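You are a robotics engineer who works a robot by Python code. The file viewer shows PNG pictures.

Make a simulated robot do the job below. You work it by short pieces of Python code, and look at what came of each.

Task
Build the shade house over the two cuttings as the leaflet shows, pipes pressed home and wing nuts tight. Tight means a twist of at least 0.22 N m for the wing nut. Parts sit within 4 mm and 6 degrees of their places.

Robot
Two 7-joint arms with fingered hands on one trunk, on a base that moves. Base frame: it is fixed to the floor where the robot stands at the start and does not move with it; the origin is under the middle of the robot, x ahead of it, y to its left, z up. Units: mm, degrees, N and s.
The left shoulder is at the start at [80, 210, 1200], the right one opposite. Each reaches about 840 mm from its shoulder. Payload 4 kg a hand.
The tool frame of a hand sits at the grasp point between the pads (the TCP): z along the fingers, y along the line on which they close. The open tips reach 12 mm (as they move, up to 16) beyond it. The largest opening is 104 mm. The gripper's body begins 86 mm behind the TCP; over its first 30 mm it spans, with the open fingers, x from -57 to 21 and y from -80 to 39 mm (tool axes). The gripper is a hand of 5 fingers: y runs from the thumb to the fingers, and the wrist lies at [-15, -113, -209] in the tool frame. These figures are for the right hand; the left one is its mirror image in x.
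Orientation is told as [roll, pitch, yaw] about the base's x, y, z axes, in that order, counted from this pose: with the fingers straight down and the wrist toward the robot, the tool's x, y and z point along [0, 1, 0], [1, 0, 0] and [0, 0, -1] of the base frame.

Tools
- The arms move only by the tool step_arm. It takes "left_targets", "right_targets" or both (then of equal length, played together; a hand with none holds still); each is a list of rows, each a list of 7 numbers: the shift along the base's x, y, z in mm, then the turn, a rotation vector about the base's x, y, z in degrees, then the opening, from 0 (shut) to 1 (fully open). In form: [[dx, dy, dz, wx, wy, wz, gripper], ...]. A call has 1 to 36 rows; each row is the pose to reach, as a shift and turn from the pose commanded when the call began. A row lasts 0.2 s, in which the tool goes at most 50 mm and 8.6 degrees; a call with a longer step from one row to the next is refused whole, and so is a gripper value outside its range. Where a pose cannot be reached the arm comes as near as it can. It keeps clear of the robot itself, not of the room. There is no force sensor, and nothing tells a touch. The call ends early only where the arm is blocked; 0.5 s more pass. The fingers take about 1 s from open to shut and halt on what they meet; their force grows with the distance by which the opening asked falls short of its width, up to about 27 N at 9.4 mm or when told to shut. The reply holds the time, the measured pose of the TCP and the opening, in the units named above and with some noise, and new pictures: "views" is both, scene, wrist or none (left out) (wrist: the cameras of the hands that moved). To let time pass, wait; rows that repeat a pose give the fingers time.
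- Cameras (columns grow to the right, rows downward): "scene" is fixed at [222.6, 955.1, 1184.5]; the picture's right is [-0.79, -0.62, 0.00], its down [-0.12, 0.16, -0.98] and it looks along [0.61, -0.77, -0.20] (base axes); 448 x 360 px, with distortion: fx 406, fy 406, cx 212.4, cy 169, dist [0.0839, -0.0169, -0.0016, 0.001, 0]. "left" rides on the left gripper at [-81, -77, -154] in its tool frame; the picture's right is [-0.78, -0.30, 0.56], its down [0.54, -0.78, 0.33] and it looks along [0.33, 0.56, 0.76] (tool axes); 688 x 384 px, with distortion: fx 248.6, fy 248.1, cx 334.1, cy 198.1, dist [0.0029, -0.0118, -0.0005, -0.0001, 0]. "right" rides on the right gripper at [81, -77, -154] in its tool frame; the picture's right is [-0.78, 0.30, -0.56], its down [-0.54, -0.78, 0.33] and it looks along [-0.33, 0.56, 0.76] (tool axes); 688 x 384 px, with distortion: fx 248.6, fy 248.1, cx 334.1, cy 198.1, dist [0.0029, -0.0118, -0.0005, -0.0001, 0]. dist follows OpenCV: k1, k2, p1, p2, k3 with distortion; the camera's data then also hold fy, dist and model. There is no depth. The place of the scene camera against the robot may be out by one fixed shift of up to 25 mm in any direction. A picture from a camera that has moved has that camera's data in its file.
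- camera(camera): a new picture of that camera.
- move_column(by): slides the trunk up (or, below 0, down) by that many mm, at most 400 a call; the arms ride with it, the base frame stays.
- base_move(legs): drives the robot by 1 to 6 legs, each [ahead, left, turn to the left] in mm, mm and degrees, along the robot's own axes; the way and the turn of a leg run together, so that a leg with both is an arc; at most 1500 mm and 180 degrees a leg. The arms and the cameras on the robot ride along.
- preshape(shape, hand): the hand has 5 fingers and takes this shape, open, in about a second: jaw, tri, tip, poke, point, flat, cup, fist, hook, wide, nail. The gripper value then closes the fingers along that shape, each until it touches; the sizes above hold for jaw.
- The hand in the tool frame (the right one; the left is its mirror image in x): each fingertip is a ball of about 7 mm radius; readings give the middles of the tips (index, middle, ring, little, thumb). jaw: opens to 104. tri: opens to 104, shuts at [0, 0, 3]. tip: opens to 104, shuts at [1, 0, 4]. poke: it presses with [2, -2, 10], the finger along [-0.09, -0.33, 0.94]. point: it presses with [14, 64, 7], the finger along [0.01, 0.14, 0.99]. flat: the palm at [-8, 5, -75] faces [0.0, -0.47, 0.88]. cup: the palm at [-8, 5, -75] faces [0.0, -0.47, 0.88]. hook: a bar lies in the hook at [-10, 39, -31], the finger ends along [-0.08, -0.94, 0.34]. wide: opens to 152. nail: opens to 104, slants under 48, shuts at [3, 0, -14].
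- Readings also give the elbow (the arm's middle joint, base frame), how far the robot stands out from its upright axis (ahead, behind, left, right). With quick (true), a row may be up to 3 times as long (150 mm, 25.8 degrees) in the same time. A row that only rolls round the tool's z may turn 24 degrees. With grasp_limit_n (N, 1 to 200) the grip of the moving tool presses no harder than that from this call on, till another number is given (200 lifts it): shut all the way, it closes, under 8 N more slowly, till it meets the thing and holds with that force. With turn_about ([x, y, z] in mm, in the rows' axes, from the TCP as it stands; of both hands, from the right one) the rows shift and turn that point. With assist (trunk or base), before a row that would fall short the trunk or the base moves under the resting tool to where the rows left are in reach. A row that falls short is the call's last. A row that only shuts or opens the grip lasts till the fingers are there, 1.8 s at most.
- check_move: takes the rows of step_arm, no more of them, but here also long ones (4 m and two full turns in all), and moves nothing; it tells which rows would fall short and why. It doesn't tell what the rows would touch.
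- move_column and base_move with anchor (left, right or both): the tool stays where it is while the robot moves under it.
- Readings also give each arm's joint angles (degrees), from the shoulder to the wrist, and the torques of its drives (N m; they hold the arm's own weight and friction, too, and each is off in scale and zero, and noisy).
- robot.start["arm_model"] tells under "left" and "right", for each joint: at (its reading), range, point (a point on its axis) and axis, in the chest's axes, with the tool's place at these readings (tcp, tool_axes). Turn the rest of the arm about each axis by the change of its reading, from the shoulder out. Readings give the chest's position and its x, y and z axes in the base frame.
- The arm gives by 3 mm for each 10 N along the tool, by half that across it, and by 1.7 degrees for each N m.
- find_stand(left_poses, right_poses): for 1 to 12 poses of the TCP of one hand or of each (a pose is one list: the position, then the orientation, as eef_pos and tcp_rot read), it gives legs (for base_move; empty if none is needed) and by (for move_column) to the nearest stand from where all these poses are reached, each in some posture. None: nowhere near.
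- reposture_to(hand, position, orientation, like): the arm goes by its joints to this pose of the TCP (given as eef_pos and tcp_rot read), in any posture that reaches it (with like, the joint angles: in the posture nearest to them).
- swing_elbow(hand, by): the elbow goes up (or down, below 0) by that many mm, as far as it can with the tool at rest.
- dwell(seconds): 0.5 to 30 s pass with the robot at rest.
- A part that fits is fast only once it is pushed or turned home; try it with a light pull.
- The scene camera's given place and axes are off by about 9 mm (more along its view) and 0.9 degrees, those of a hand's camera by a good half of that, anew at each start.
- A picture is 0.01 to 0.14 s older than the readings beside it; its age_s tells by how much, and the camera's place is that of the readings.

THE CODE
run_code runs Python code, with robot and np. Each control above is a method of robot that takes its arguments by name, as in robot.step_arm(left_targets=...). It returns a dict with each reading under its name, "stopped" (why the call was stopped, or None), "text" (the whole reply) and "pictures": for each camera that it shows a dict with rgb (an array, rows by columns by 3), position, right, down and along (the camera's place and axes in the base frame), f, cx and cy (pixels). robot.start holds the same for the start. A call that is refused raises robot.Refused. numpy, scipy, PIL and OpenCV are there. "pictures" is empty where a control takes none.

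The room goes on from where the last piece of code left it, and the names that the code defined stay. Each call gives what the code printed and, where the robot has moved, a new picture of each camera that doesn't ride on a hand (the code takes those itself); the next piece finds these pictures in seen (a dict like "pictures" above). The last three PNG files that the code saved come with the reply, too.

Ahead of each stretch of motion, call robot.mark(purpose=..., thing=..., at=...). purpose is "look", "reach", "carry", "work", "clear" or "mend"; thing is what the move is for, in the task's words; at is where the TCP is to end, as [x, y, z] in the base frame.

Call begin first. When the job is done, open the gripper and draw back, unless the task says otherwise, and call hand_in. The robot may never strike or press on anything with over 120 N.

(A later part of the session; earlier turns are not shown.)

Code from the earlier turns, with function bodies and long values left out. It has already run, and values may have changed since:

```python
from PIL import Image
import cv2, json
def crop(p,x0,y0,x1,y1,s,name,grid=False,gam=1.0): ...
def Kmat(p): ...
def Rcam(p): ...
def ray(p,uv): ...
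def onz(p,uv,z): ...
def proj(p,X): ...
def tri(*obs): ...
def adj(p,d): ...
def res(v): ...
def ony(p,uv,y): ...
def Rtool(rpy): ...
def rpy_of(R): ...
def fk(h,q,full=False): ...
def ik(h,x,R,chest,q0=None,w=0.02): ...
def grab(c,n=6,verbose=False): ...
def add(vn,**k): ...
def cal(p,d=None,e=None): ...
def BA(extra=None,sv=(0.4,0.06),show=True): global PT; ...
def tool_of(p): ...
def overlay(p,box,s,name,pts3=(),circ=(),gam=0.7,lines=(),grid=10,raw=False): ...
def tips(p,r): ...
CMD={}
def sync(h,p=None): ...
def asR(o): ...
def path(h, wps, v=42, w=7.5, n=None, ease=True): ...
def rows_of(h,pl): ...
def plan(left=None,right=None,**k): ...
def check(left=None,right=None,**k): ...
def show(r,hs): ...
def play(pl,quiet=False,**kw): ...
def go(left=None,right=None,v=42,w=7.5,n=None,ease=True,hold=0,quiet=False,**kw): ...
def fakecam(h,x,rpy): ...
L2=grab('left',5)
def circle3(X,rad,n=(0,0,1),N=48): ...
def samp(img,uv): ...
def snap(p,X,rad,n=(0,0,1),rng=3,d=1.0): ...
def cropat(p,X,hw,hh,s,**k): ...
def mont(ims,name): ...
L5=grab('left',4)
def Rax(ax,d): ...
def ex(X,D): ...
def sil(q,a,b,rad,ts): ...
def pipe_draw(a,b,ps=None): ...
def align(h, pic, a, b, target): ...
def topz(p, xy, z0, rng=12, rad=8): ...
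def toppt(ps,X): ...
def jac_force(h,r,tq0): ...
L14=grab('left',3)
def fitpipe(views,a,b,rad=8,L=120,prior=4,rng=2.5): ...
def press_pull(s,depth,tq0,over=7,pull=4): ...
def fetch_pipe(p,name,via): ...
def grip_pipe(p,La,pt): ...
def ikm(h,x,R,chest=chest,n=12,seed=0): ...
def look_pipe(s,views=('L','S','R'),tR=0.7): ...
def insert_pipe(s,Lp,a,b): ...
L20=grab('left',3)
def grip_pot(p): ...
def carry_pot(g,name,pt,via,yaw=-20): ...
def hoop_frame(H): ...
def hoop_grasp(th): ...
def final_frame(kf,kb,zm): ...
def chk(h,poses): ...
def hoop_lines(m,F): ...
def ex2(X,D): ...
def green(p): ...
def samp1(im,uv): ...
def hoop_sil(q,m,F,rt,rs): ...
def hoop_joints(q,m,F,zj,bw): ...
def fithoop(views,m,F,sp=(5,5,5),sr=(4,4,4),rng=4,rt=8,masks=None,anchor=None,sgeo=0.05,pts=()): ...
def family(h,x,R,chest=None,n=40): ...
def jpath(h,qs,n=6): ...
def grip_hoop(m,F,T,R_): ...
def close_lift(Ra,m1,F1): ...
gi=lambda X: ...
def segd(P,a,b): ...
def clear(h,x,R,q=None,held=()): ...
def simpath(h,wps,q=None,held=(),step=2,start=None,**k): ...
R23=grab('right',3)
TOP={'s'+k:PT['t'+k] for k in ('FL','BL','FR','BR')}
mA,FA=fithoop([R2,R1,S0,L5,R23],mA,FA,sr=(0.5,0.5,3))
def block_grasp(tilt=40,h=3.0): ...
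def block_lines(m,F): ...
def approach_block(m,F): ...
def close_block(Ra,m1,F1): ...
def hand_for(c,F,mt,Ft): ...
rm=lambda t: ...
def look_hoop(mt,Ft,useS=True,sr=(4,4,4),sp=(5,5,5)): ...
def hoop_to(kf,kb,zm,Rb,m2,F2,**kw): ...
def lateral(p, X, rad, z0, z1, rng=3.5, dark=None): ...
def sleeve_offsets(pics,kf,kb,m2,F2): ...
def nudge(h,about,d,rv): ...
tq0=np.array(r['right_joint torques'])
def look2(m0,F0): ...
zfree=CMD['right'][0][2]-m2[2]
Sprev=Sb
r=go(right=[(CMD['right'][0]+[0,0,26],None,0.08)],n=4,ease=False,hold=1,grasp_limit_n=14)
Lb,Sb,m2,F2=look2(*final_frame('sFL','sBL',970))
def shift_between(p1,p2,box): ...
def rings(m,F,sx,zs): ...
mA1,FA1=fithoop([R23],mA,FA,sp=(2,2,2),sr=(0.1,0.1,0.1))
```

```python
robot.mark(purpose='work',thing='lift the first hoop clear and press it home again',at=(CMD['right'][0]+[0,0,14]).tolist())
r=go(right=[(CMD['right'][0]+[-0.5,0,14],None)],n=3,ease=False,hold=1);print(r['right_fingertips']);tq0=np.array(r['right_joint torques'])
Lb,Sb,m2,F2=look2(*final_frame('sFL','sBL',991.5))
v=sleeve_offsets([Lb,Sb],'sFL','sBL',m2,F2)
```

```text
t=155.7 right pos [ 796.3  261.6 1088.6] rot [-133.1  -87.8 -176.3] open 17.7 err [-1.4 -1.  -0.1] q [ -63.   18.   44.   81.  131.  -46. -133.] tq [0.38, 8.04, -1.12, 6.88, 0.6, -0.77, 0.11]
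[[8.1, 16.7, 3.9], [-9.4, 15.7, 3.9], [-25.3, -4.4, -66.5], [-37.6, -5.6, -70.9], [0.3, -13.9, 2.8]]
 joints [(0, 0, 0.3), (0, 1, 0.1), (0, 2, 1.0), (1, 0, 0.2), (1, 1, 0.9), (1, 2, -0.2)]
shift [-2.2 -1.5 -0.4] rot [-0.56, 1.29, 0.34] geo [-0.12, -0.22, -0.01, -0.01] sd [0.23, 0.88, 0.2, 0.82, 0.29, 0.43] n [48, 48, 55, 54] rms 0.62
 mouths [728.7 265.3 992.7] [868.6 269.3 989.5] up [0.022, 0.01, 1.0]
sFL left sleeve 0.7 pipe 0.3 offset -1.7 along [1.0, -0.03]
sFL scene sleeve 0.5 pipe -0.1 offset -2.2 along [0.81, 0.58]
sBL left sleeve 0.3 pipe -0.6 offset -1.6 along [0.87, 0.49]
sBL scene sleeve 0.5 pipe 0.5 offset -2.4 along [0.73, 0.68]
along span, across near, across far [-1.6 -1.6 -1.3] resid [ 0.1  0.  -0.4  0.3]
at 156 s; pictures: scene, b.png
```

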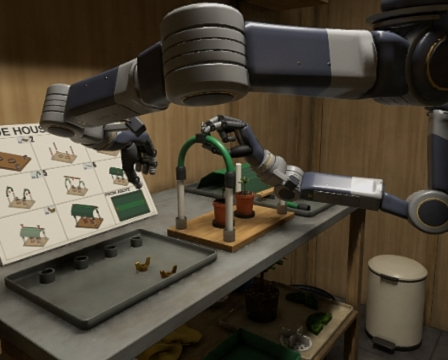

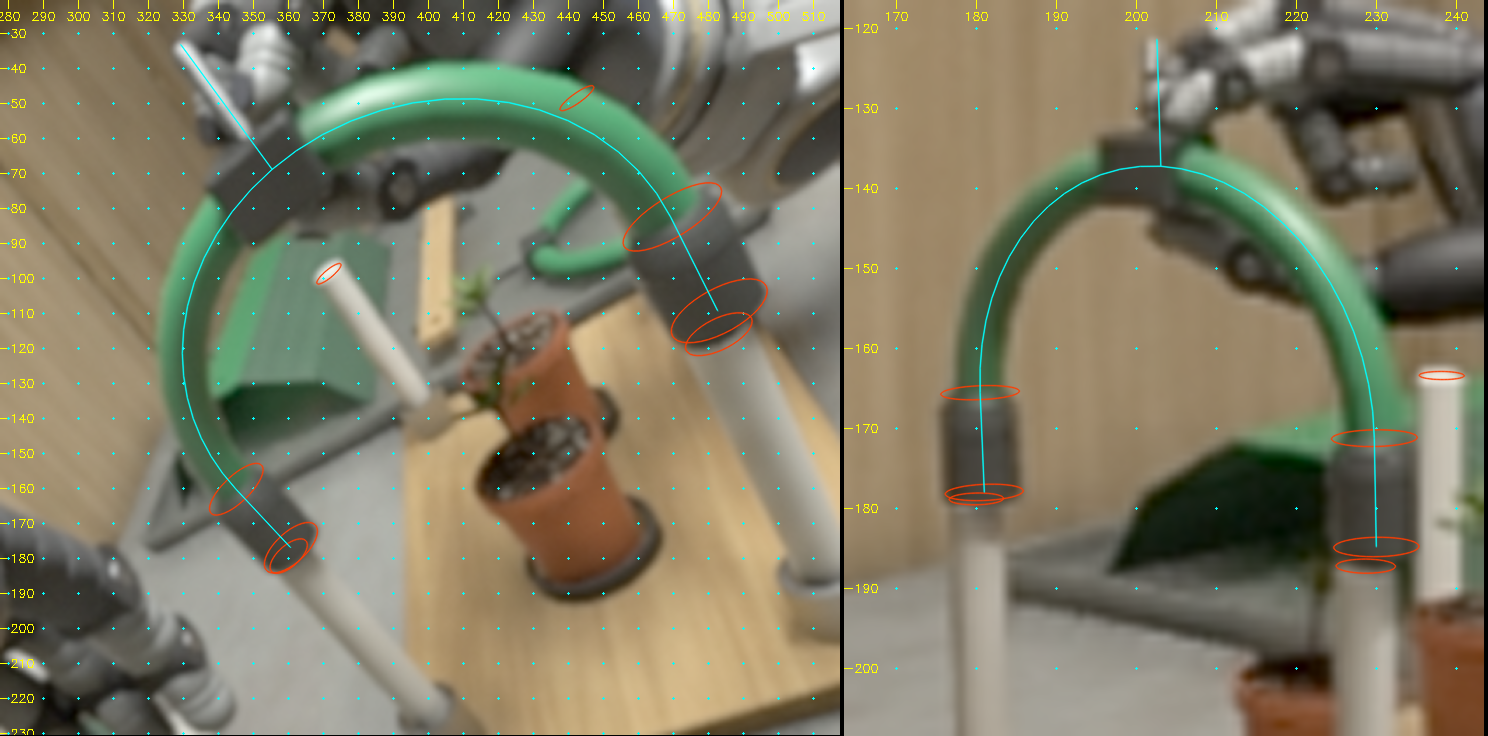

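```python
T,Rn=nudge('right',m2,[1.7,1.5,0],[0.5,-1.25,-0.1]);zm=m2[2]
r=go(right=[(T,Rn)],n=1,ease=False,hold=1,quiet=True)
r=go(right=[(T-[0,0,zm-975],None)],n=4,ease=False);print(r['right_fingertips'],'force',jac_force('right',r,tq0))
Lb,Sb,m2,F2=look2(*final_frame('sFL','sBL',976))
Tn=CMD['right'][0]-[0,0,m2[2]-969.3]
if m2[2]<980:
    r=go(right=[(Tn-[0,0,3],None),(Tn+[1.5,1,-32],None,0.0)],v=7,ease=False,hold=1,grasp_limit_n=200);print(r['right_fingertips'],'force',jac_force('right',r,tq0))
    Lb,Sb,m2,F2=look2(*final_frame('sFL','sBL',968))
    for nm,bx in dict(far=(172,168,187,194),near=(222,180,236,202),sockBL=(172,212,190,232)).items(): print(nm,shift_between(Sprev,Sb,bx))
    print('wrist',fk('right',r['right_joint angles'],True)[2][5]+r['chest position'])
```

```text
t=157.5 right pos [ 795.3  261.9 1073.4] rot [-147.9  -86.6 -161.6] open 16.1 err [-1.9 -1.4  0.8] q [ -63.   18.   46.   77.  134.  -50. -137.] tq [0.71, 8.39, -1.05, 6.78, 0.52, -0.84, 0.14]
[[8.3, 17.1, 5.1], [-8.8, 16.9, 5.2], [-25.3, -4.4, -66.5], [-37.6, -5.6, -70.9], [0.3, -13.9, 2.8]] force [1.1 0.4 0.3]
 joints [(0, 0, 0.3), (0, 1, 0.1), (0, 2, 0.6), (1, 0, 0.6), (1, 1, 1.0), (1, 2, -0.1)]
shift [-0.  -1.3  0.4] rot [-1.59, -0.07, 0.35] geo [-0.16, -0.24, -0.01, -0.01] sd [0.24, 0.92, 0.24, 0.84, 0.32, 0.44] n [45, 47, 56, 51] rms 0.59
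 mouths [730.8 265.5 976.4] [870.8 269.5 976.5] up [-0.001, 0.028, 1.0]
t=159.4 right pos [ 794.6  261.1 1055.8] rot [-159.7  -84.3 -149.9] open 18.2 err [-4.1 -3.2 22.4] q [ -62.   20.   47.   70.  136.  -57. -142.] tq [-0.87, -8.45, 0.0, -9.66, -3.98, 3.74, -0.12]
[[8.4, 28.5, 6.1], [-9.1, 27.4, 6.4], [-25.3, -4.4, -66.5], [-37.6, -5.6, -70.9], [1.2, -2.4, -2.2]] force [  1.    4.4 -34.9]
 joints [(0, 0, 0.7), (0, 1, 0.2), (0, 2, 1.0), (1, 0, 0.3), (1, 1, 0.4), (1, 2, -0.2)]
shift [-1.5  0.5  1.6] rot [-0.67, -0.04, 0.38] geo [-0.06, -0.27, -0.01, -0.01] sd [0.26, 0.94, 0.26, 0.82, 0.37, 0.46] n [51, 47, 51, 51] rms 0.6
 mouths [729.4 267.2 969.6] [869.3 271.3 969.6] up [-0.001, 0.012, 1.0]
far [-0.12999999523162842, 0.009999999776482582]
near [-0.09000000357627869, -0.05999999865889549]
sockBL [-0.05000000074505806, 0.029999999329447746]
wrist [682.4  94.6 923.6]
at 159 s; pictures: scene, b.png
```

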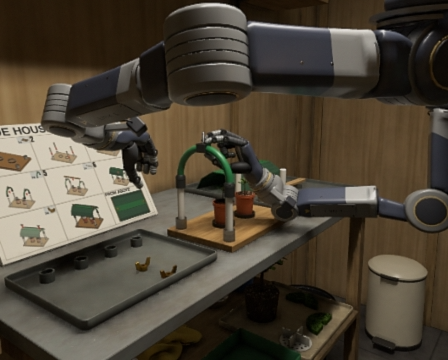

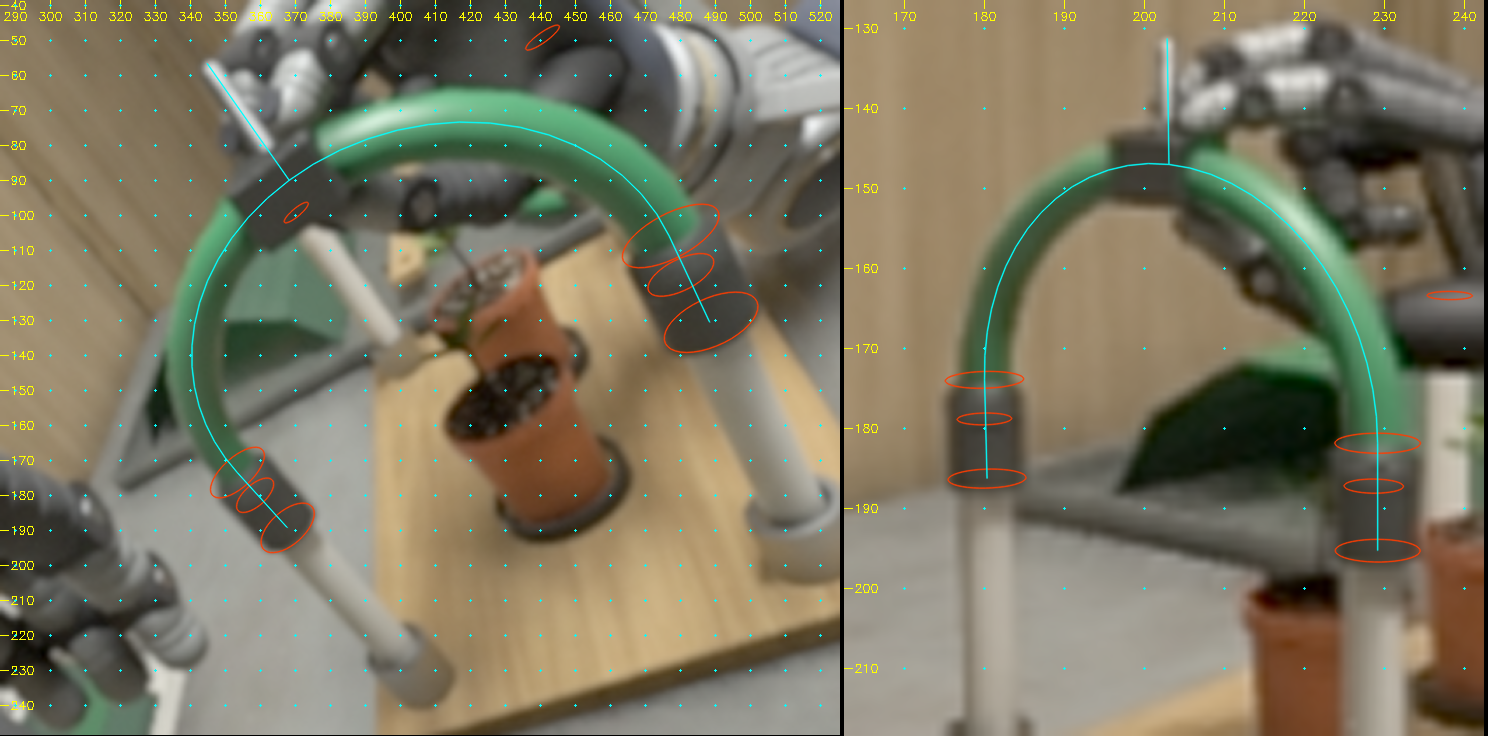

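```python
Sprev=Sb
BX=dict(far=(172,168,187,194),near=(222,180,236,202),sockBL=(172,212,190,232),sockFL=(220,224,238,246))
r=go(right=[(Tn+[0,0,-1],None,0.08)],n=5,ease=False,hold=1,grasp_limit_n=14);print(r['right_fingertips'],'force',jac_force('right',r,tq0))
Sc=grab('scene',4);print({nm:shift_between(Sprev,Sc,bx) for nm,bx in BX.items()})
r=go(right=[(Tn+[0,0,3],None)],n=2,ease=False);print(r['right_fingertips'],'force',jac_force('right',r,tq0))
Sc=grab('scene',4);print({nm:shift_between(Sprev,Sc,bx) for nm,bx in BX.items()})
```

```text
t=160.8 right pos [ 796.   262.4 1065.2] rot [-141.6  -86.8 -167.8] open 18.7 err [-1.2 -0.9  0.8] q [ -63.   18.   46.   76.  134.  -51. -138.] tq [0.23, 8.33, -1.34, 7.3, 0.58, -0.77, 0.1]
[[8.9, 20.1, 5.1], [-8.7, 19.5, 5.0], [-25.3, -4.4, -66.5], [-37.6, -5.6, -70.9], [0.5, -10.6, 0.3]] force [-0.2  0.2  0.7]
{'far': [-0.550000011920929, -0.27000001072883606], 'near': [-0.4399999976158142, -0.7699999809265137], 'sockBL': [0.05999999865889549, -0.05999999865889549], 'sockFL': [0.009999999776482582, -0.019999999552965164]}
t=161.7 right pos [ 796.5  262.9 1069.4] rot [-141.3  -86.7 -168.3] open 18.7 err [-0.7 -0.4  1. ] q [ -63.   18.   46.   76.  134.  -51. -137.] tq [0.23, 8.91, -1.3, 6.44, 0.67, -1.0, 0.02]
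[[8.2, 19.1, 4.7], [-9.3, 19.1, 4.8], [-25.3, -4.4, -66.5], [-37.6, -5.6, -70.9], [0.5, -10.6, 0.3]] force [1.9 2.  0.6]
{'far': [-0.6399999856948853, -1.7899999618530273], 'near': [-0.5799999833106995, -2.6700000762939453], 'sockBL': [0.009999999776482582, -0.009999999776482582], 'sockFL': [0.009999999776482582, -0.019999999552965164]}
at 162 s; pictures: scene
```

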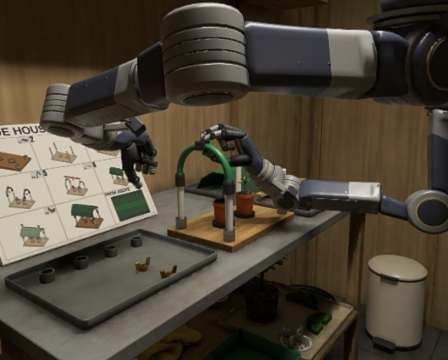

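```python
def rectify(p,quad,size):
    H=cv2.getPerspectiveTransform(np.float32([[0,0],[size[0],0],[size[0],size[1]],[0,size[1]]]),np.float32(quad))
    return np.clip(cv2.warpPerspective(p['avg'].astype(np.float32),H,size,flags=cv2.INTER_CUBIC|cv2.WARP_INVERSE_MAP),0,255).astype(np.uint8)
Image.fromarray(rectify(L20,[(113,90),(283,-150),(458,63),(240,218)],(1400,1100))).save('a.png')
mont([crop(L2,300,0,420,125,6,None),crop(L14,270,0,430,150,5,None)],'b.png')
mont([crop(L20,195,0,290,80,8,None),crop(L5,80,160,190,240,7,None)],'c.png')
```

```text
at 162 s; pictures: a.png, b.png, c.png
```

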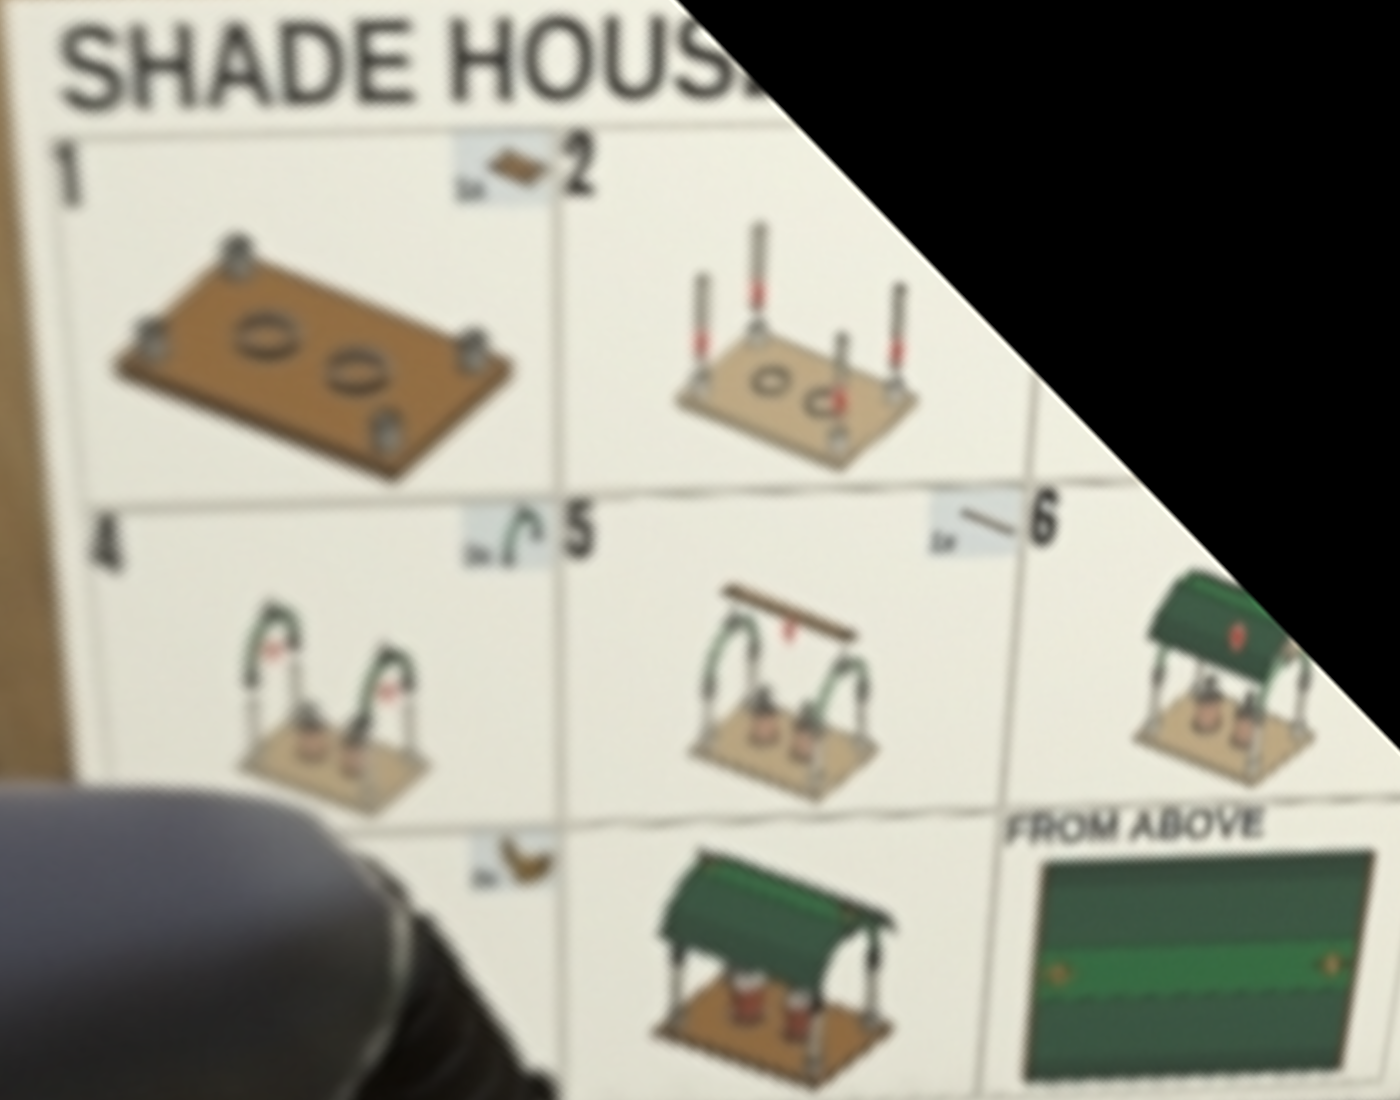

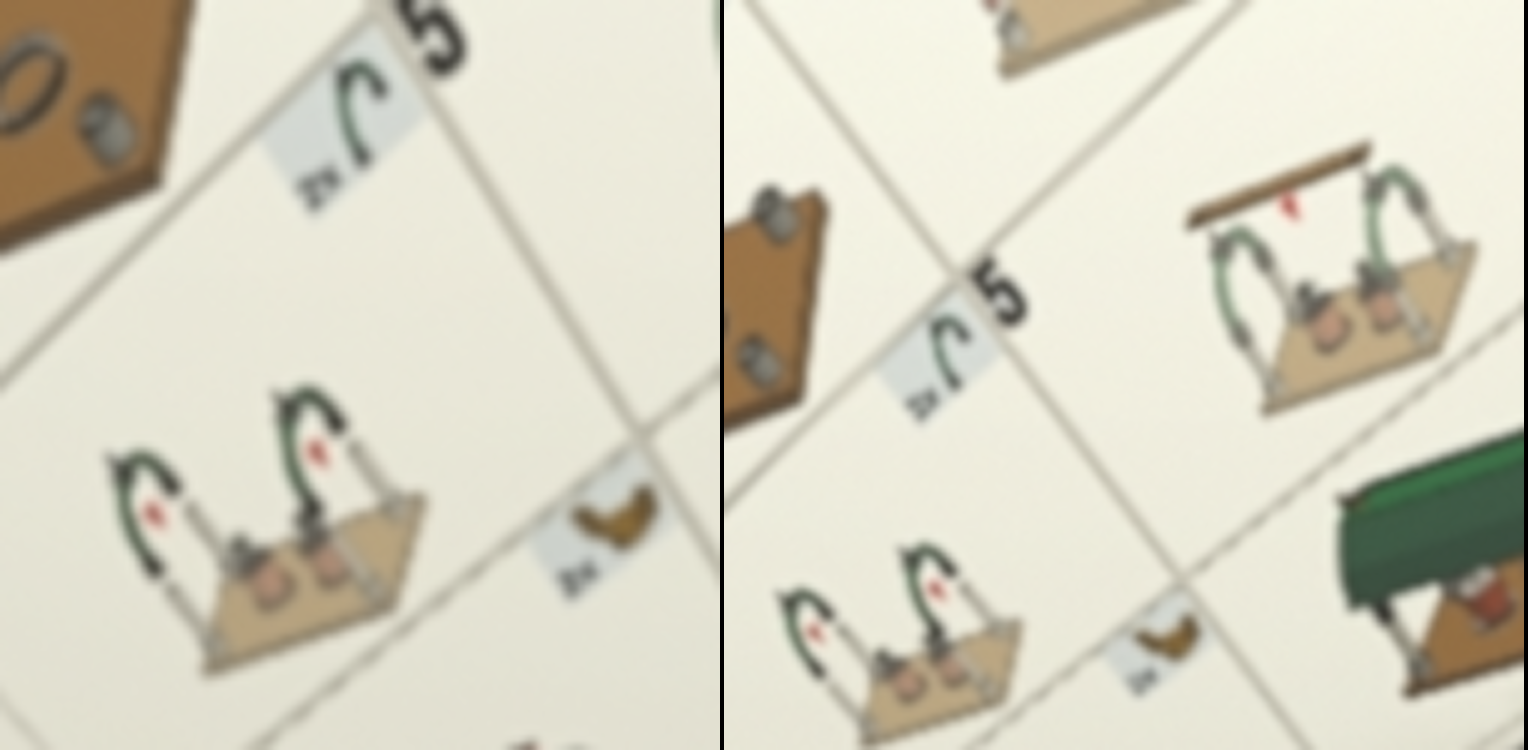

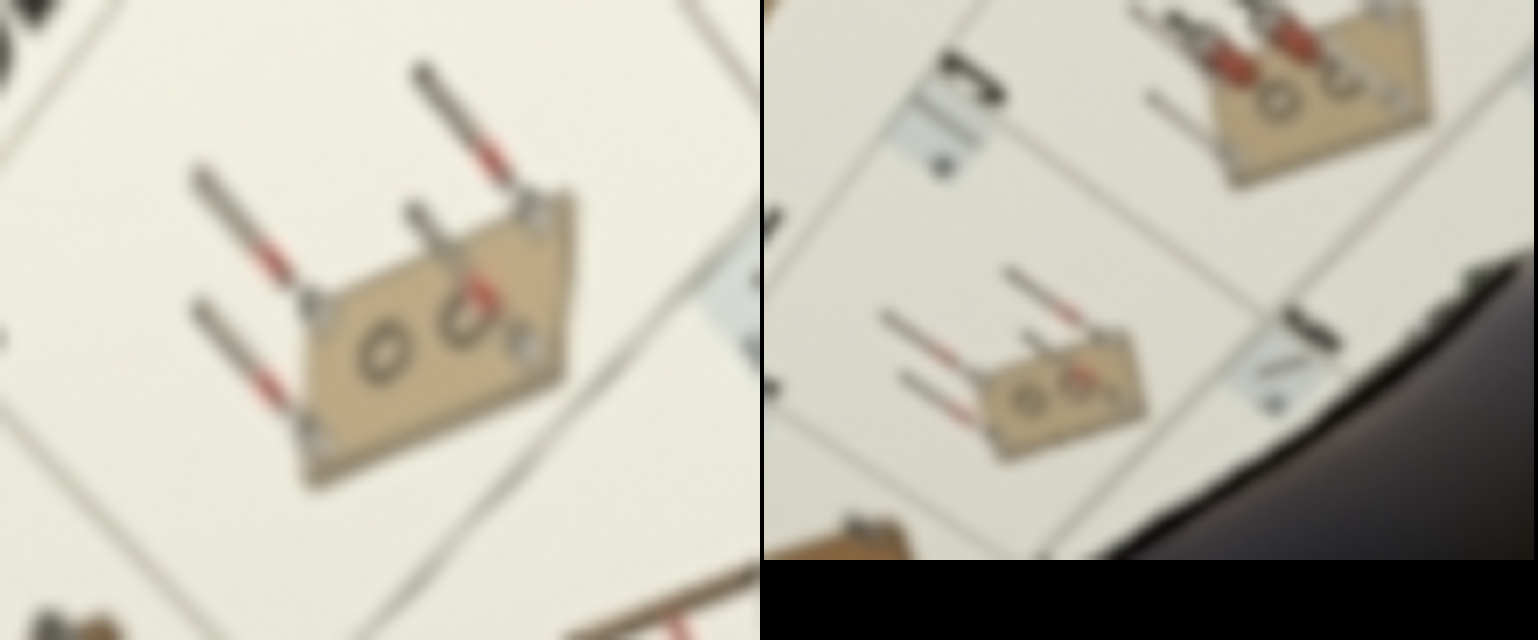

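```python
sync('left');CMD['left'][2]=0.3
def leg_pose(k,yaw,tilt=0):
    R=Rtool([0,0,yaw])@Rax('y',tilt);c=np.array([TOP[k][0],TOP[k][1],1005.0]);return c-R@[2.0,1.5,3.5],R
TF,RF=leg_pose('sBL',-88.7);print(TF)
wl=[([868,345,1072],[0,-8,-84],0.45),(TF+[0,5,66],RF,0.45),(TF,RF,0.4)]
check(left=wl)
simpath('left',wl,step=2);
```

```text
[ 868.8  271.8 1008.5]
7 rows: every row is in reach
left fingertips at the last pose, as now bent (base frame): [[863.0, 247.0, 1005.0], [880.0, 248.0, 1005.0], [896.0, 248.0, 1010.0], [912.0, 245.0, 1022.0], [868.0, 294.0, 1006.0]]
0 [ 856.  394. 1037.] [  53.   94. -105.   55.  162.  -74.  -92.] 0 elbow [ 534.  593. 1246.] clear 105 hand10 sBL
2 [ 868.  348. 1072.] [  42.  103. -108.   53.  157.  -76.  -84.] 0 elbow [ 574.  550. 1297.] clear 95 hand10 sBL
4 [ 869.  276. 1073.] [  31.  108. -111.   54.  153.  -74.  -77.] 0 elbow [ 605.  502. 1321.] clear 83 hand10 sBL
6 [ 869.  272. 1008.] [  30.  101. -114.   56.  151.  -67.  -80.] 0 elbow [ 615.  505. 1289.] clear 24 hand10 sBL
at 162 s; pictures: scene
```

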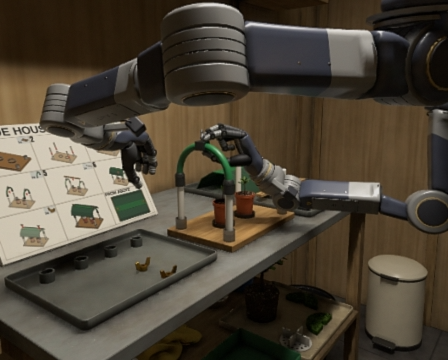

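```python
import inspect
print(CMD)
S=grab('scene',2); Lp=grab('left',2); Rp=grab('right',2)
from PIL import Image
Image.fromarray(S['rgb'].astype(np.uint8)).resize((896*1,720*1),Image.LANCZOS).save('s.png')
Image.fromarray(Lp['rgb'].astype(np.uint8)).resize((1376,768),Image.LANCZOS).save('l.png')
Image.fromarray(Rp['rgb'].astype(np.uint8)).resize((1376,768),Image.LANCZOS).save('r.png')
```

```text
{'left': [array([ 850.5,  402. , 1019.3]), array([[ 1. ,  0.2,  0.1],
       [ 0.3, -0.9, -0.4],
       [-0. ,  0.4, -0.9]]), 0.3], 'right': [array([ 797.2,  263.3, 1068.4]), array([[-0.8, -0.1,  0.6],
       [ 0.6, -0. ,  0.8],
       [-0. ,  1. ,  0.1]]), 0.08]}
at 162 s; pictures: s.png, l.png, r.png
```

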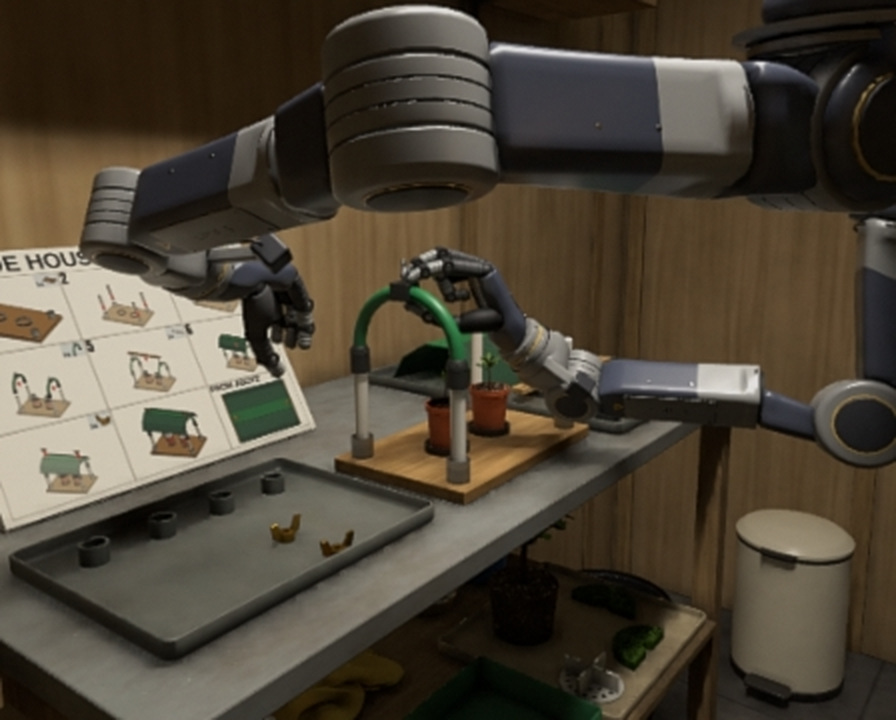

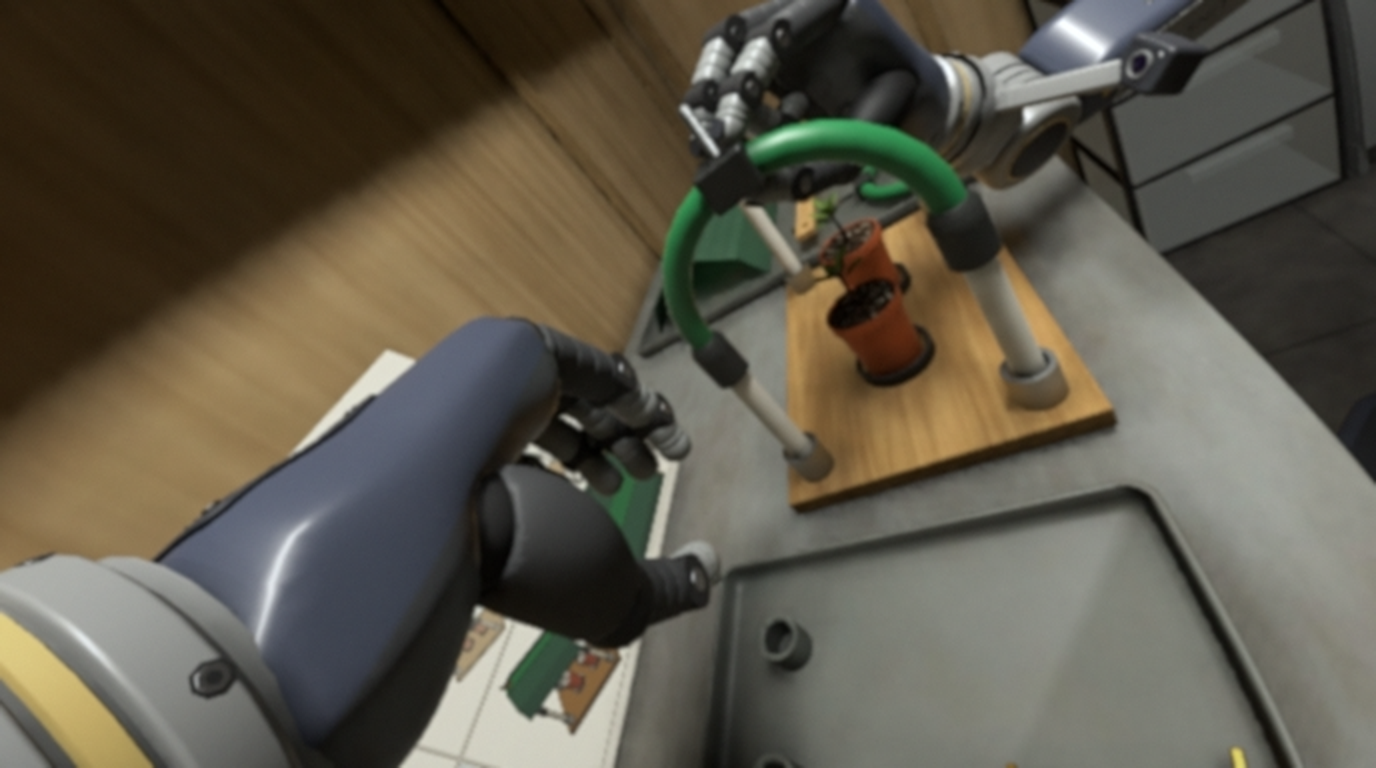

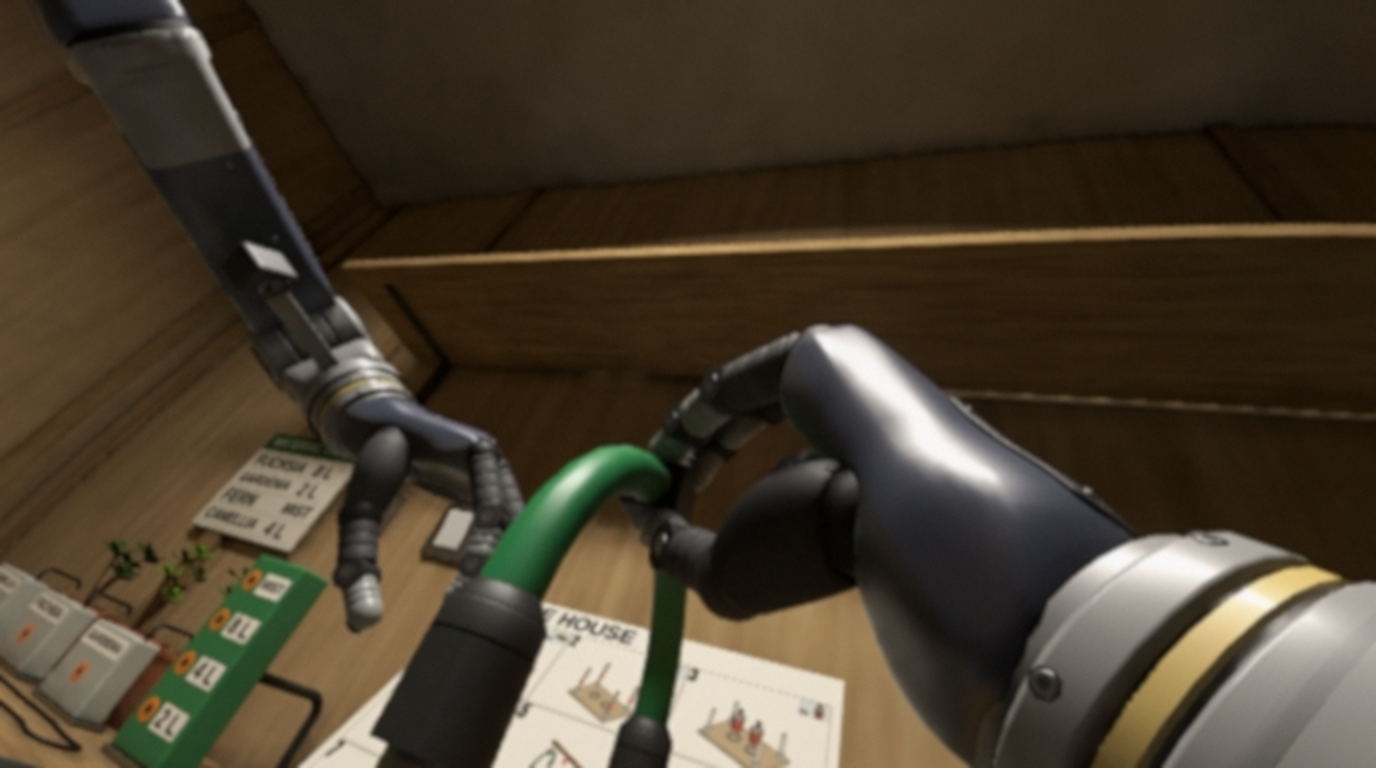

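```python
print(Tn, CMD['right'][0], TF, rpy_of(RF))
wl=[([868,345,1072],[0,-8,-84],0.45),(TF+[0,5,66],RF,0.45)]
print(check(left=wl+[(TF,RF,0.4)]))
print(BX)
```

```text
[ 797.2  263.3 1065.4] [ 797.2  263.3 1068.4] [ 868.8  271.8 1008.5] [  0.    0.  -88.7]
7 rows: every row is in reach
left fingertips at the last pose, as now bent (base frame): [[863.0, 247.0, 1005.0], [880.0, 248.0, 1005.0], [896.0, 248.0, 1010.0], [912.0, 245.0, 1022.0], [868.0, 294.0, 1006.0]]
None
{'far': (172, 168, 187, 194), 'near': (222, 180, 236, 202), 'sockBL': (172, 212, 190, 232), 'sockFL': (220, 224, 238, 246)}
at 162 s; pictures: scene
```

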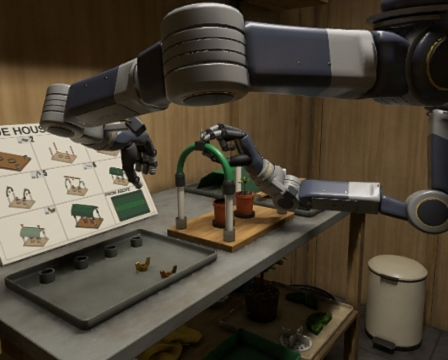

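```python
robot.mark(purpose='work',thing='hoop on the left pipes',at=[float(v) for v in TF])
r=go(left=wl,right=[(Tn-[0,0,3],CMD['right'][1],0.08)],v=38)
Lp=grab('left',4); S=grab('scene',6)
print({k:shift_between(Sprev,S,b) for k,b in BX.items()})
kf=np.array(TOP['sFL']);kb=np.array(TOP['sBL'])
m0,F0=final_frame('sFL','sBL',969.4) if False else (None,None)
T_,R__=tool_of(Lp); print(T_,rpy_of(R__))
a=cropat(Lp,np.array([870.8,270.4,1010]),90,70,6,pts3=[[870.8,270.4,969.4],[870.8,270.4,1001.4],[870.8,270.4,893]],circ=[([870.8,270.4,1001.4],12),([870.8,270.4,969.4],12)])
Image.fromarray(a).save('a.png')
crop(S,130,90,290,250,5,'b.png')
```

```text
t=164.1 left pos [ 868.8  274.3 1078. ] rot [ -0.3  -0.1 -88.8] open 44.7 err [ 0.  -2.5  3.5] q [ 33. 101. -95.  54. 136. -79. -70.] tq [-0.18, 14.08, 4.68, -1.3, 0.71, 0.26, -0.01]
t=164.1 right pos [ 796.2  262.1 1062.9] rot [-143.2  -86.6 -166.1] open 18.8 err [-1.  -1.2  0.5] q [ -63.   18.   46.   76.  134.  -51. -138.] tq [-0.18, 7.58, -1.15, 6.02, 0.4, -0.81, 0.07]
{'far': [-0.4300000071525574, -0.25], 'near': [-0.14000000059604645, -0.10000000149011612], 'sockBL': [-0.18000000715255737, 0.07000000029802322], 'sockFL': [0.009999999776482582, -0.019999999552965164]}
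[ 868.6  276.4 1075.2] [ -0.2   0.1 -88.8]
at 164 s; pictures: scene, a.png, b.png
```

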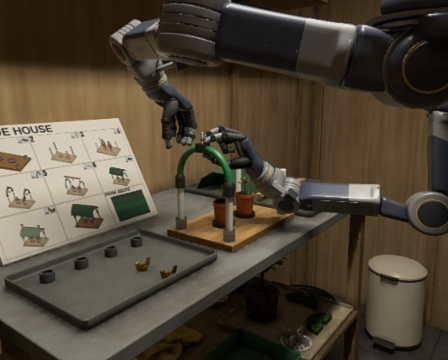

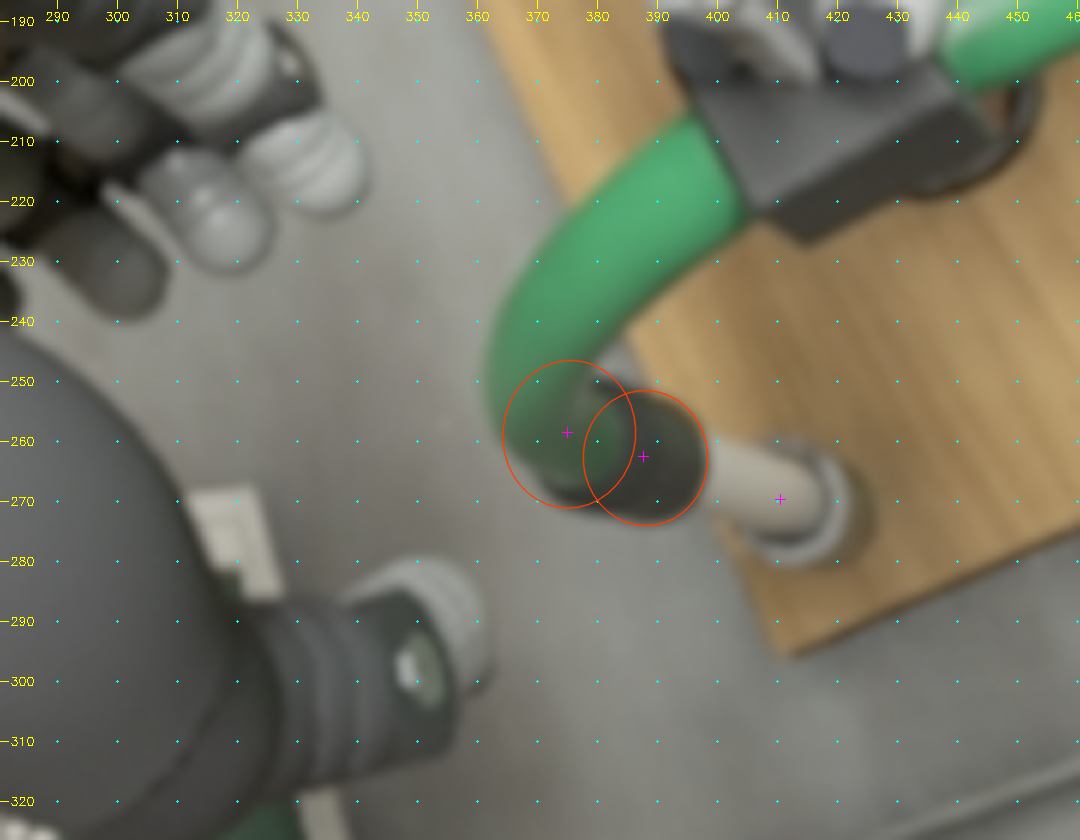

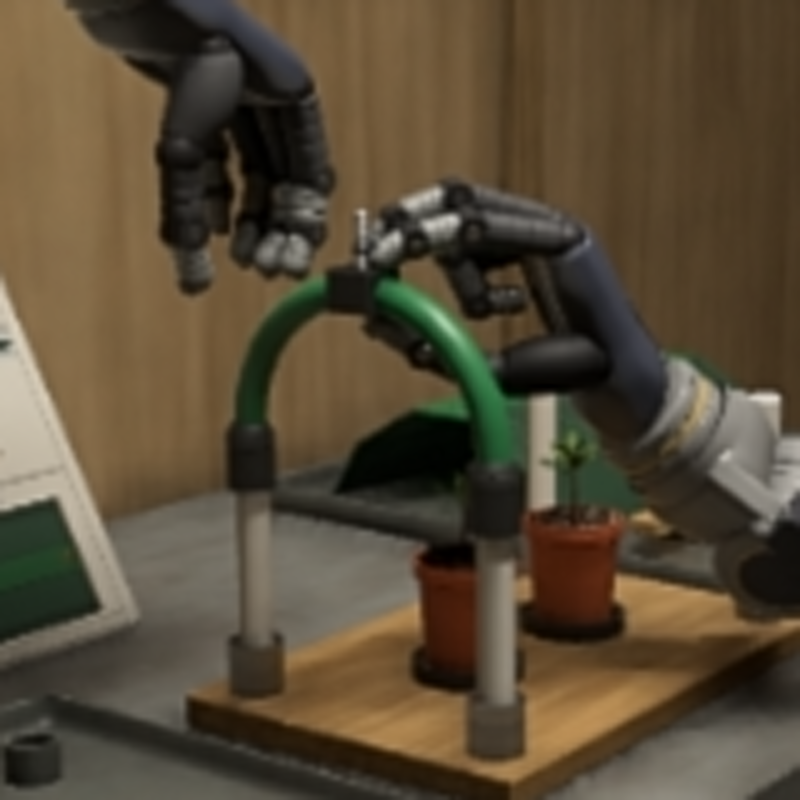

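```python
r=go(left=[(TF,RF,0.4)],v=30)
tq0=np.array(r['left_joint torques'])
r=go(left=[(TF,RF,0.06)],n=1,grasp_limit_n=20)
tq1=np.array(r['left_joint torques'])
print(jac_force('left',r,tq0))
Lp=grab('left',4); S=grab('scene',6)
print({k:shift_between(Sprev,S,b) for k,b in BX.items() if k!='far'})
a=cropat(Lp,np.array([870.8,270.4,1005]),70,55,7,pts3=[[870.8,270.4,969.4],[870.8,270.4,1001.4],[870.8,270.4,893]],circ=[([870.8,270.4,1001.4],12),([870.8,270.4,969.4],12)])
Image.fromarray(a).save('a.png')
crop(S,130,90,290,250,5,'b.png');S1=S
```

```text
t=165.3 left pos [ 868.7  270.1 1009.4] rot [ -0.3  -0.1 -88.8] open 41.5 err [-0.1 -1.7  0.9] q [ 33.  94. -97.  56. 132. -73. -72.] tq [-0.69, 14.19, 4.84, -0.8, 0.69, 0.3, -0.01]
t=166.6 left pos [ 868.6  270.3 1009.7] rot [ -0.3  -0.1 -88.8] open 10.3 err [-0.2 -1.5  1.2] q [ 33.  94. -97.  56. 132. -73. -72.] tq [-0.3, 14.17, 5.06, -0.43, 0.96, 0.47, 0.03]
[-0.7  0.2  0.6]
{'near': [-0.38999998569488525, -0.20000000298023224], 'sockBL': [-0.20000000298023224, -0.09000000357627869], 'sockFL': [0.019999999552965164, -0.019999999552965164]}
at 167 s; pictures: scene, a.png, b.png
```

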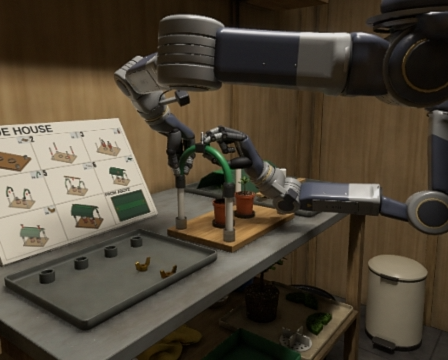

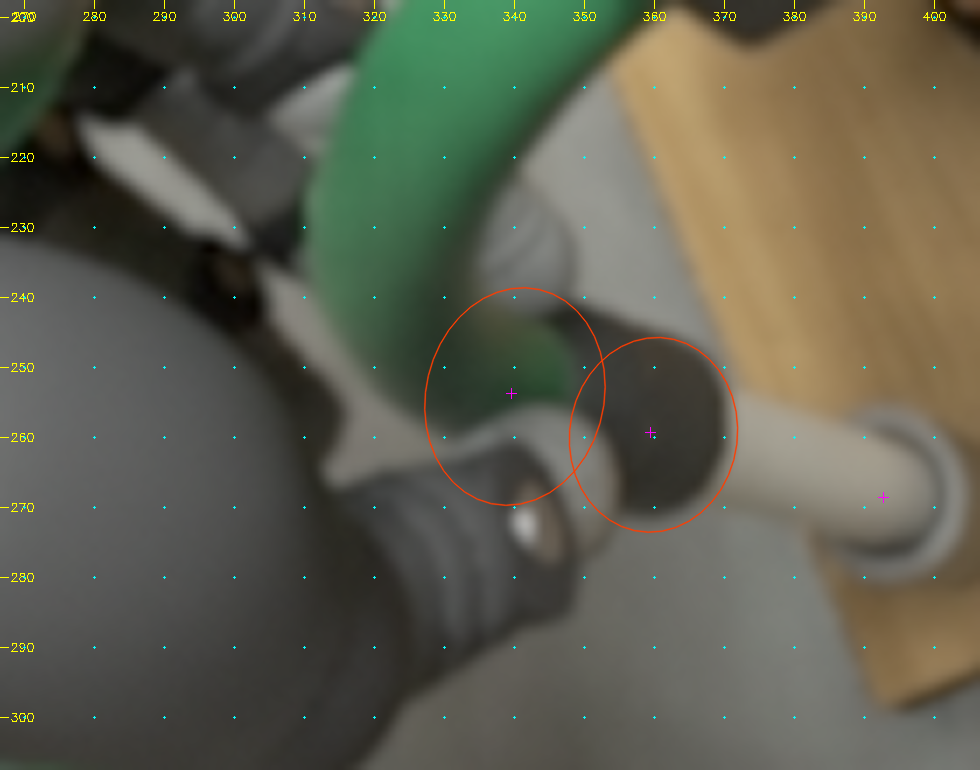

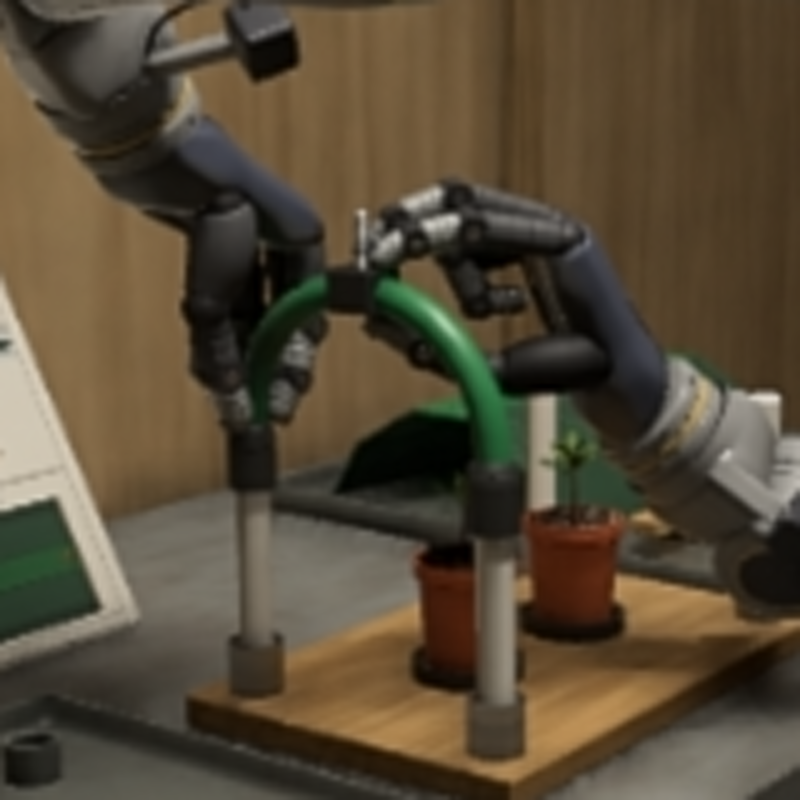

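```python
BX['farm']=(173,180,188,194)
for dz in (11,19):
    r=go(left=[(TF-[0,0,dz],RF,0.06)],v=6,hold=1)
    S=grab('scene',6)
    print(dz,'F',jac_force('left',r,tq1),{k:shift_between(S1,S,b) for k,b in BX.items() if k!='far'})
    if np.linalg.norm(jac_force('left',r,tq1))>30: break
crop(S,130,90,290,250,5,'b.png');S2=S
```

```text
t=167.7 left pos [ 868.6  269.5 1005.2] rot [  0.1  -0.6 -88.7] open 11.0 err [-0.2 -2.3  7.7] q [ 33.  93. -97.  56. 132. -72. -73.] tq [-0.95, 9.02, 0.56, -0.02, -0.44, 0.31, -0.13]
11 F [  0.7  -1.1 -14. ] {'near': [-0.019999999552965164, 0.10000000149011612], 'sockBL': [-0.029999999329447746, -0.029999999329447746], 'sockFL': [-0.009999999776482582, 0.009999999776482582], 'farm': [0.10999999940395355, 0.03999999910593033]}
t=168.5 left pos [ 868.3  267.9 1003.9] rot [  0.1  -0.6 -88.7] open 11.1 err [-0.5 -3.9 14.4] q [ 32.  92. -97.  56. 132. -72. -73.] tq [-1.41, 4.43, -2.46, 0.48, -1.71, 0.55, -0.25]
19 F [  2.   -2.6 -25.6] {'near': [-0.009999999776482582, 0.10000000149011612], 'sockBL': [0.009999999776482582, -0.029999999329447746], 'sockFL': [-0.009999999776482582, 0.029999999329447746], 'farm': [0.20999999344348907, 0.03999999910593033]}
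at 169 s; pictures: scene, b.png
```

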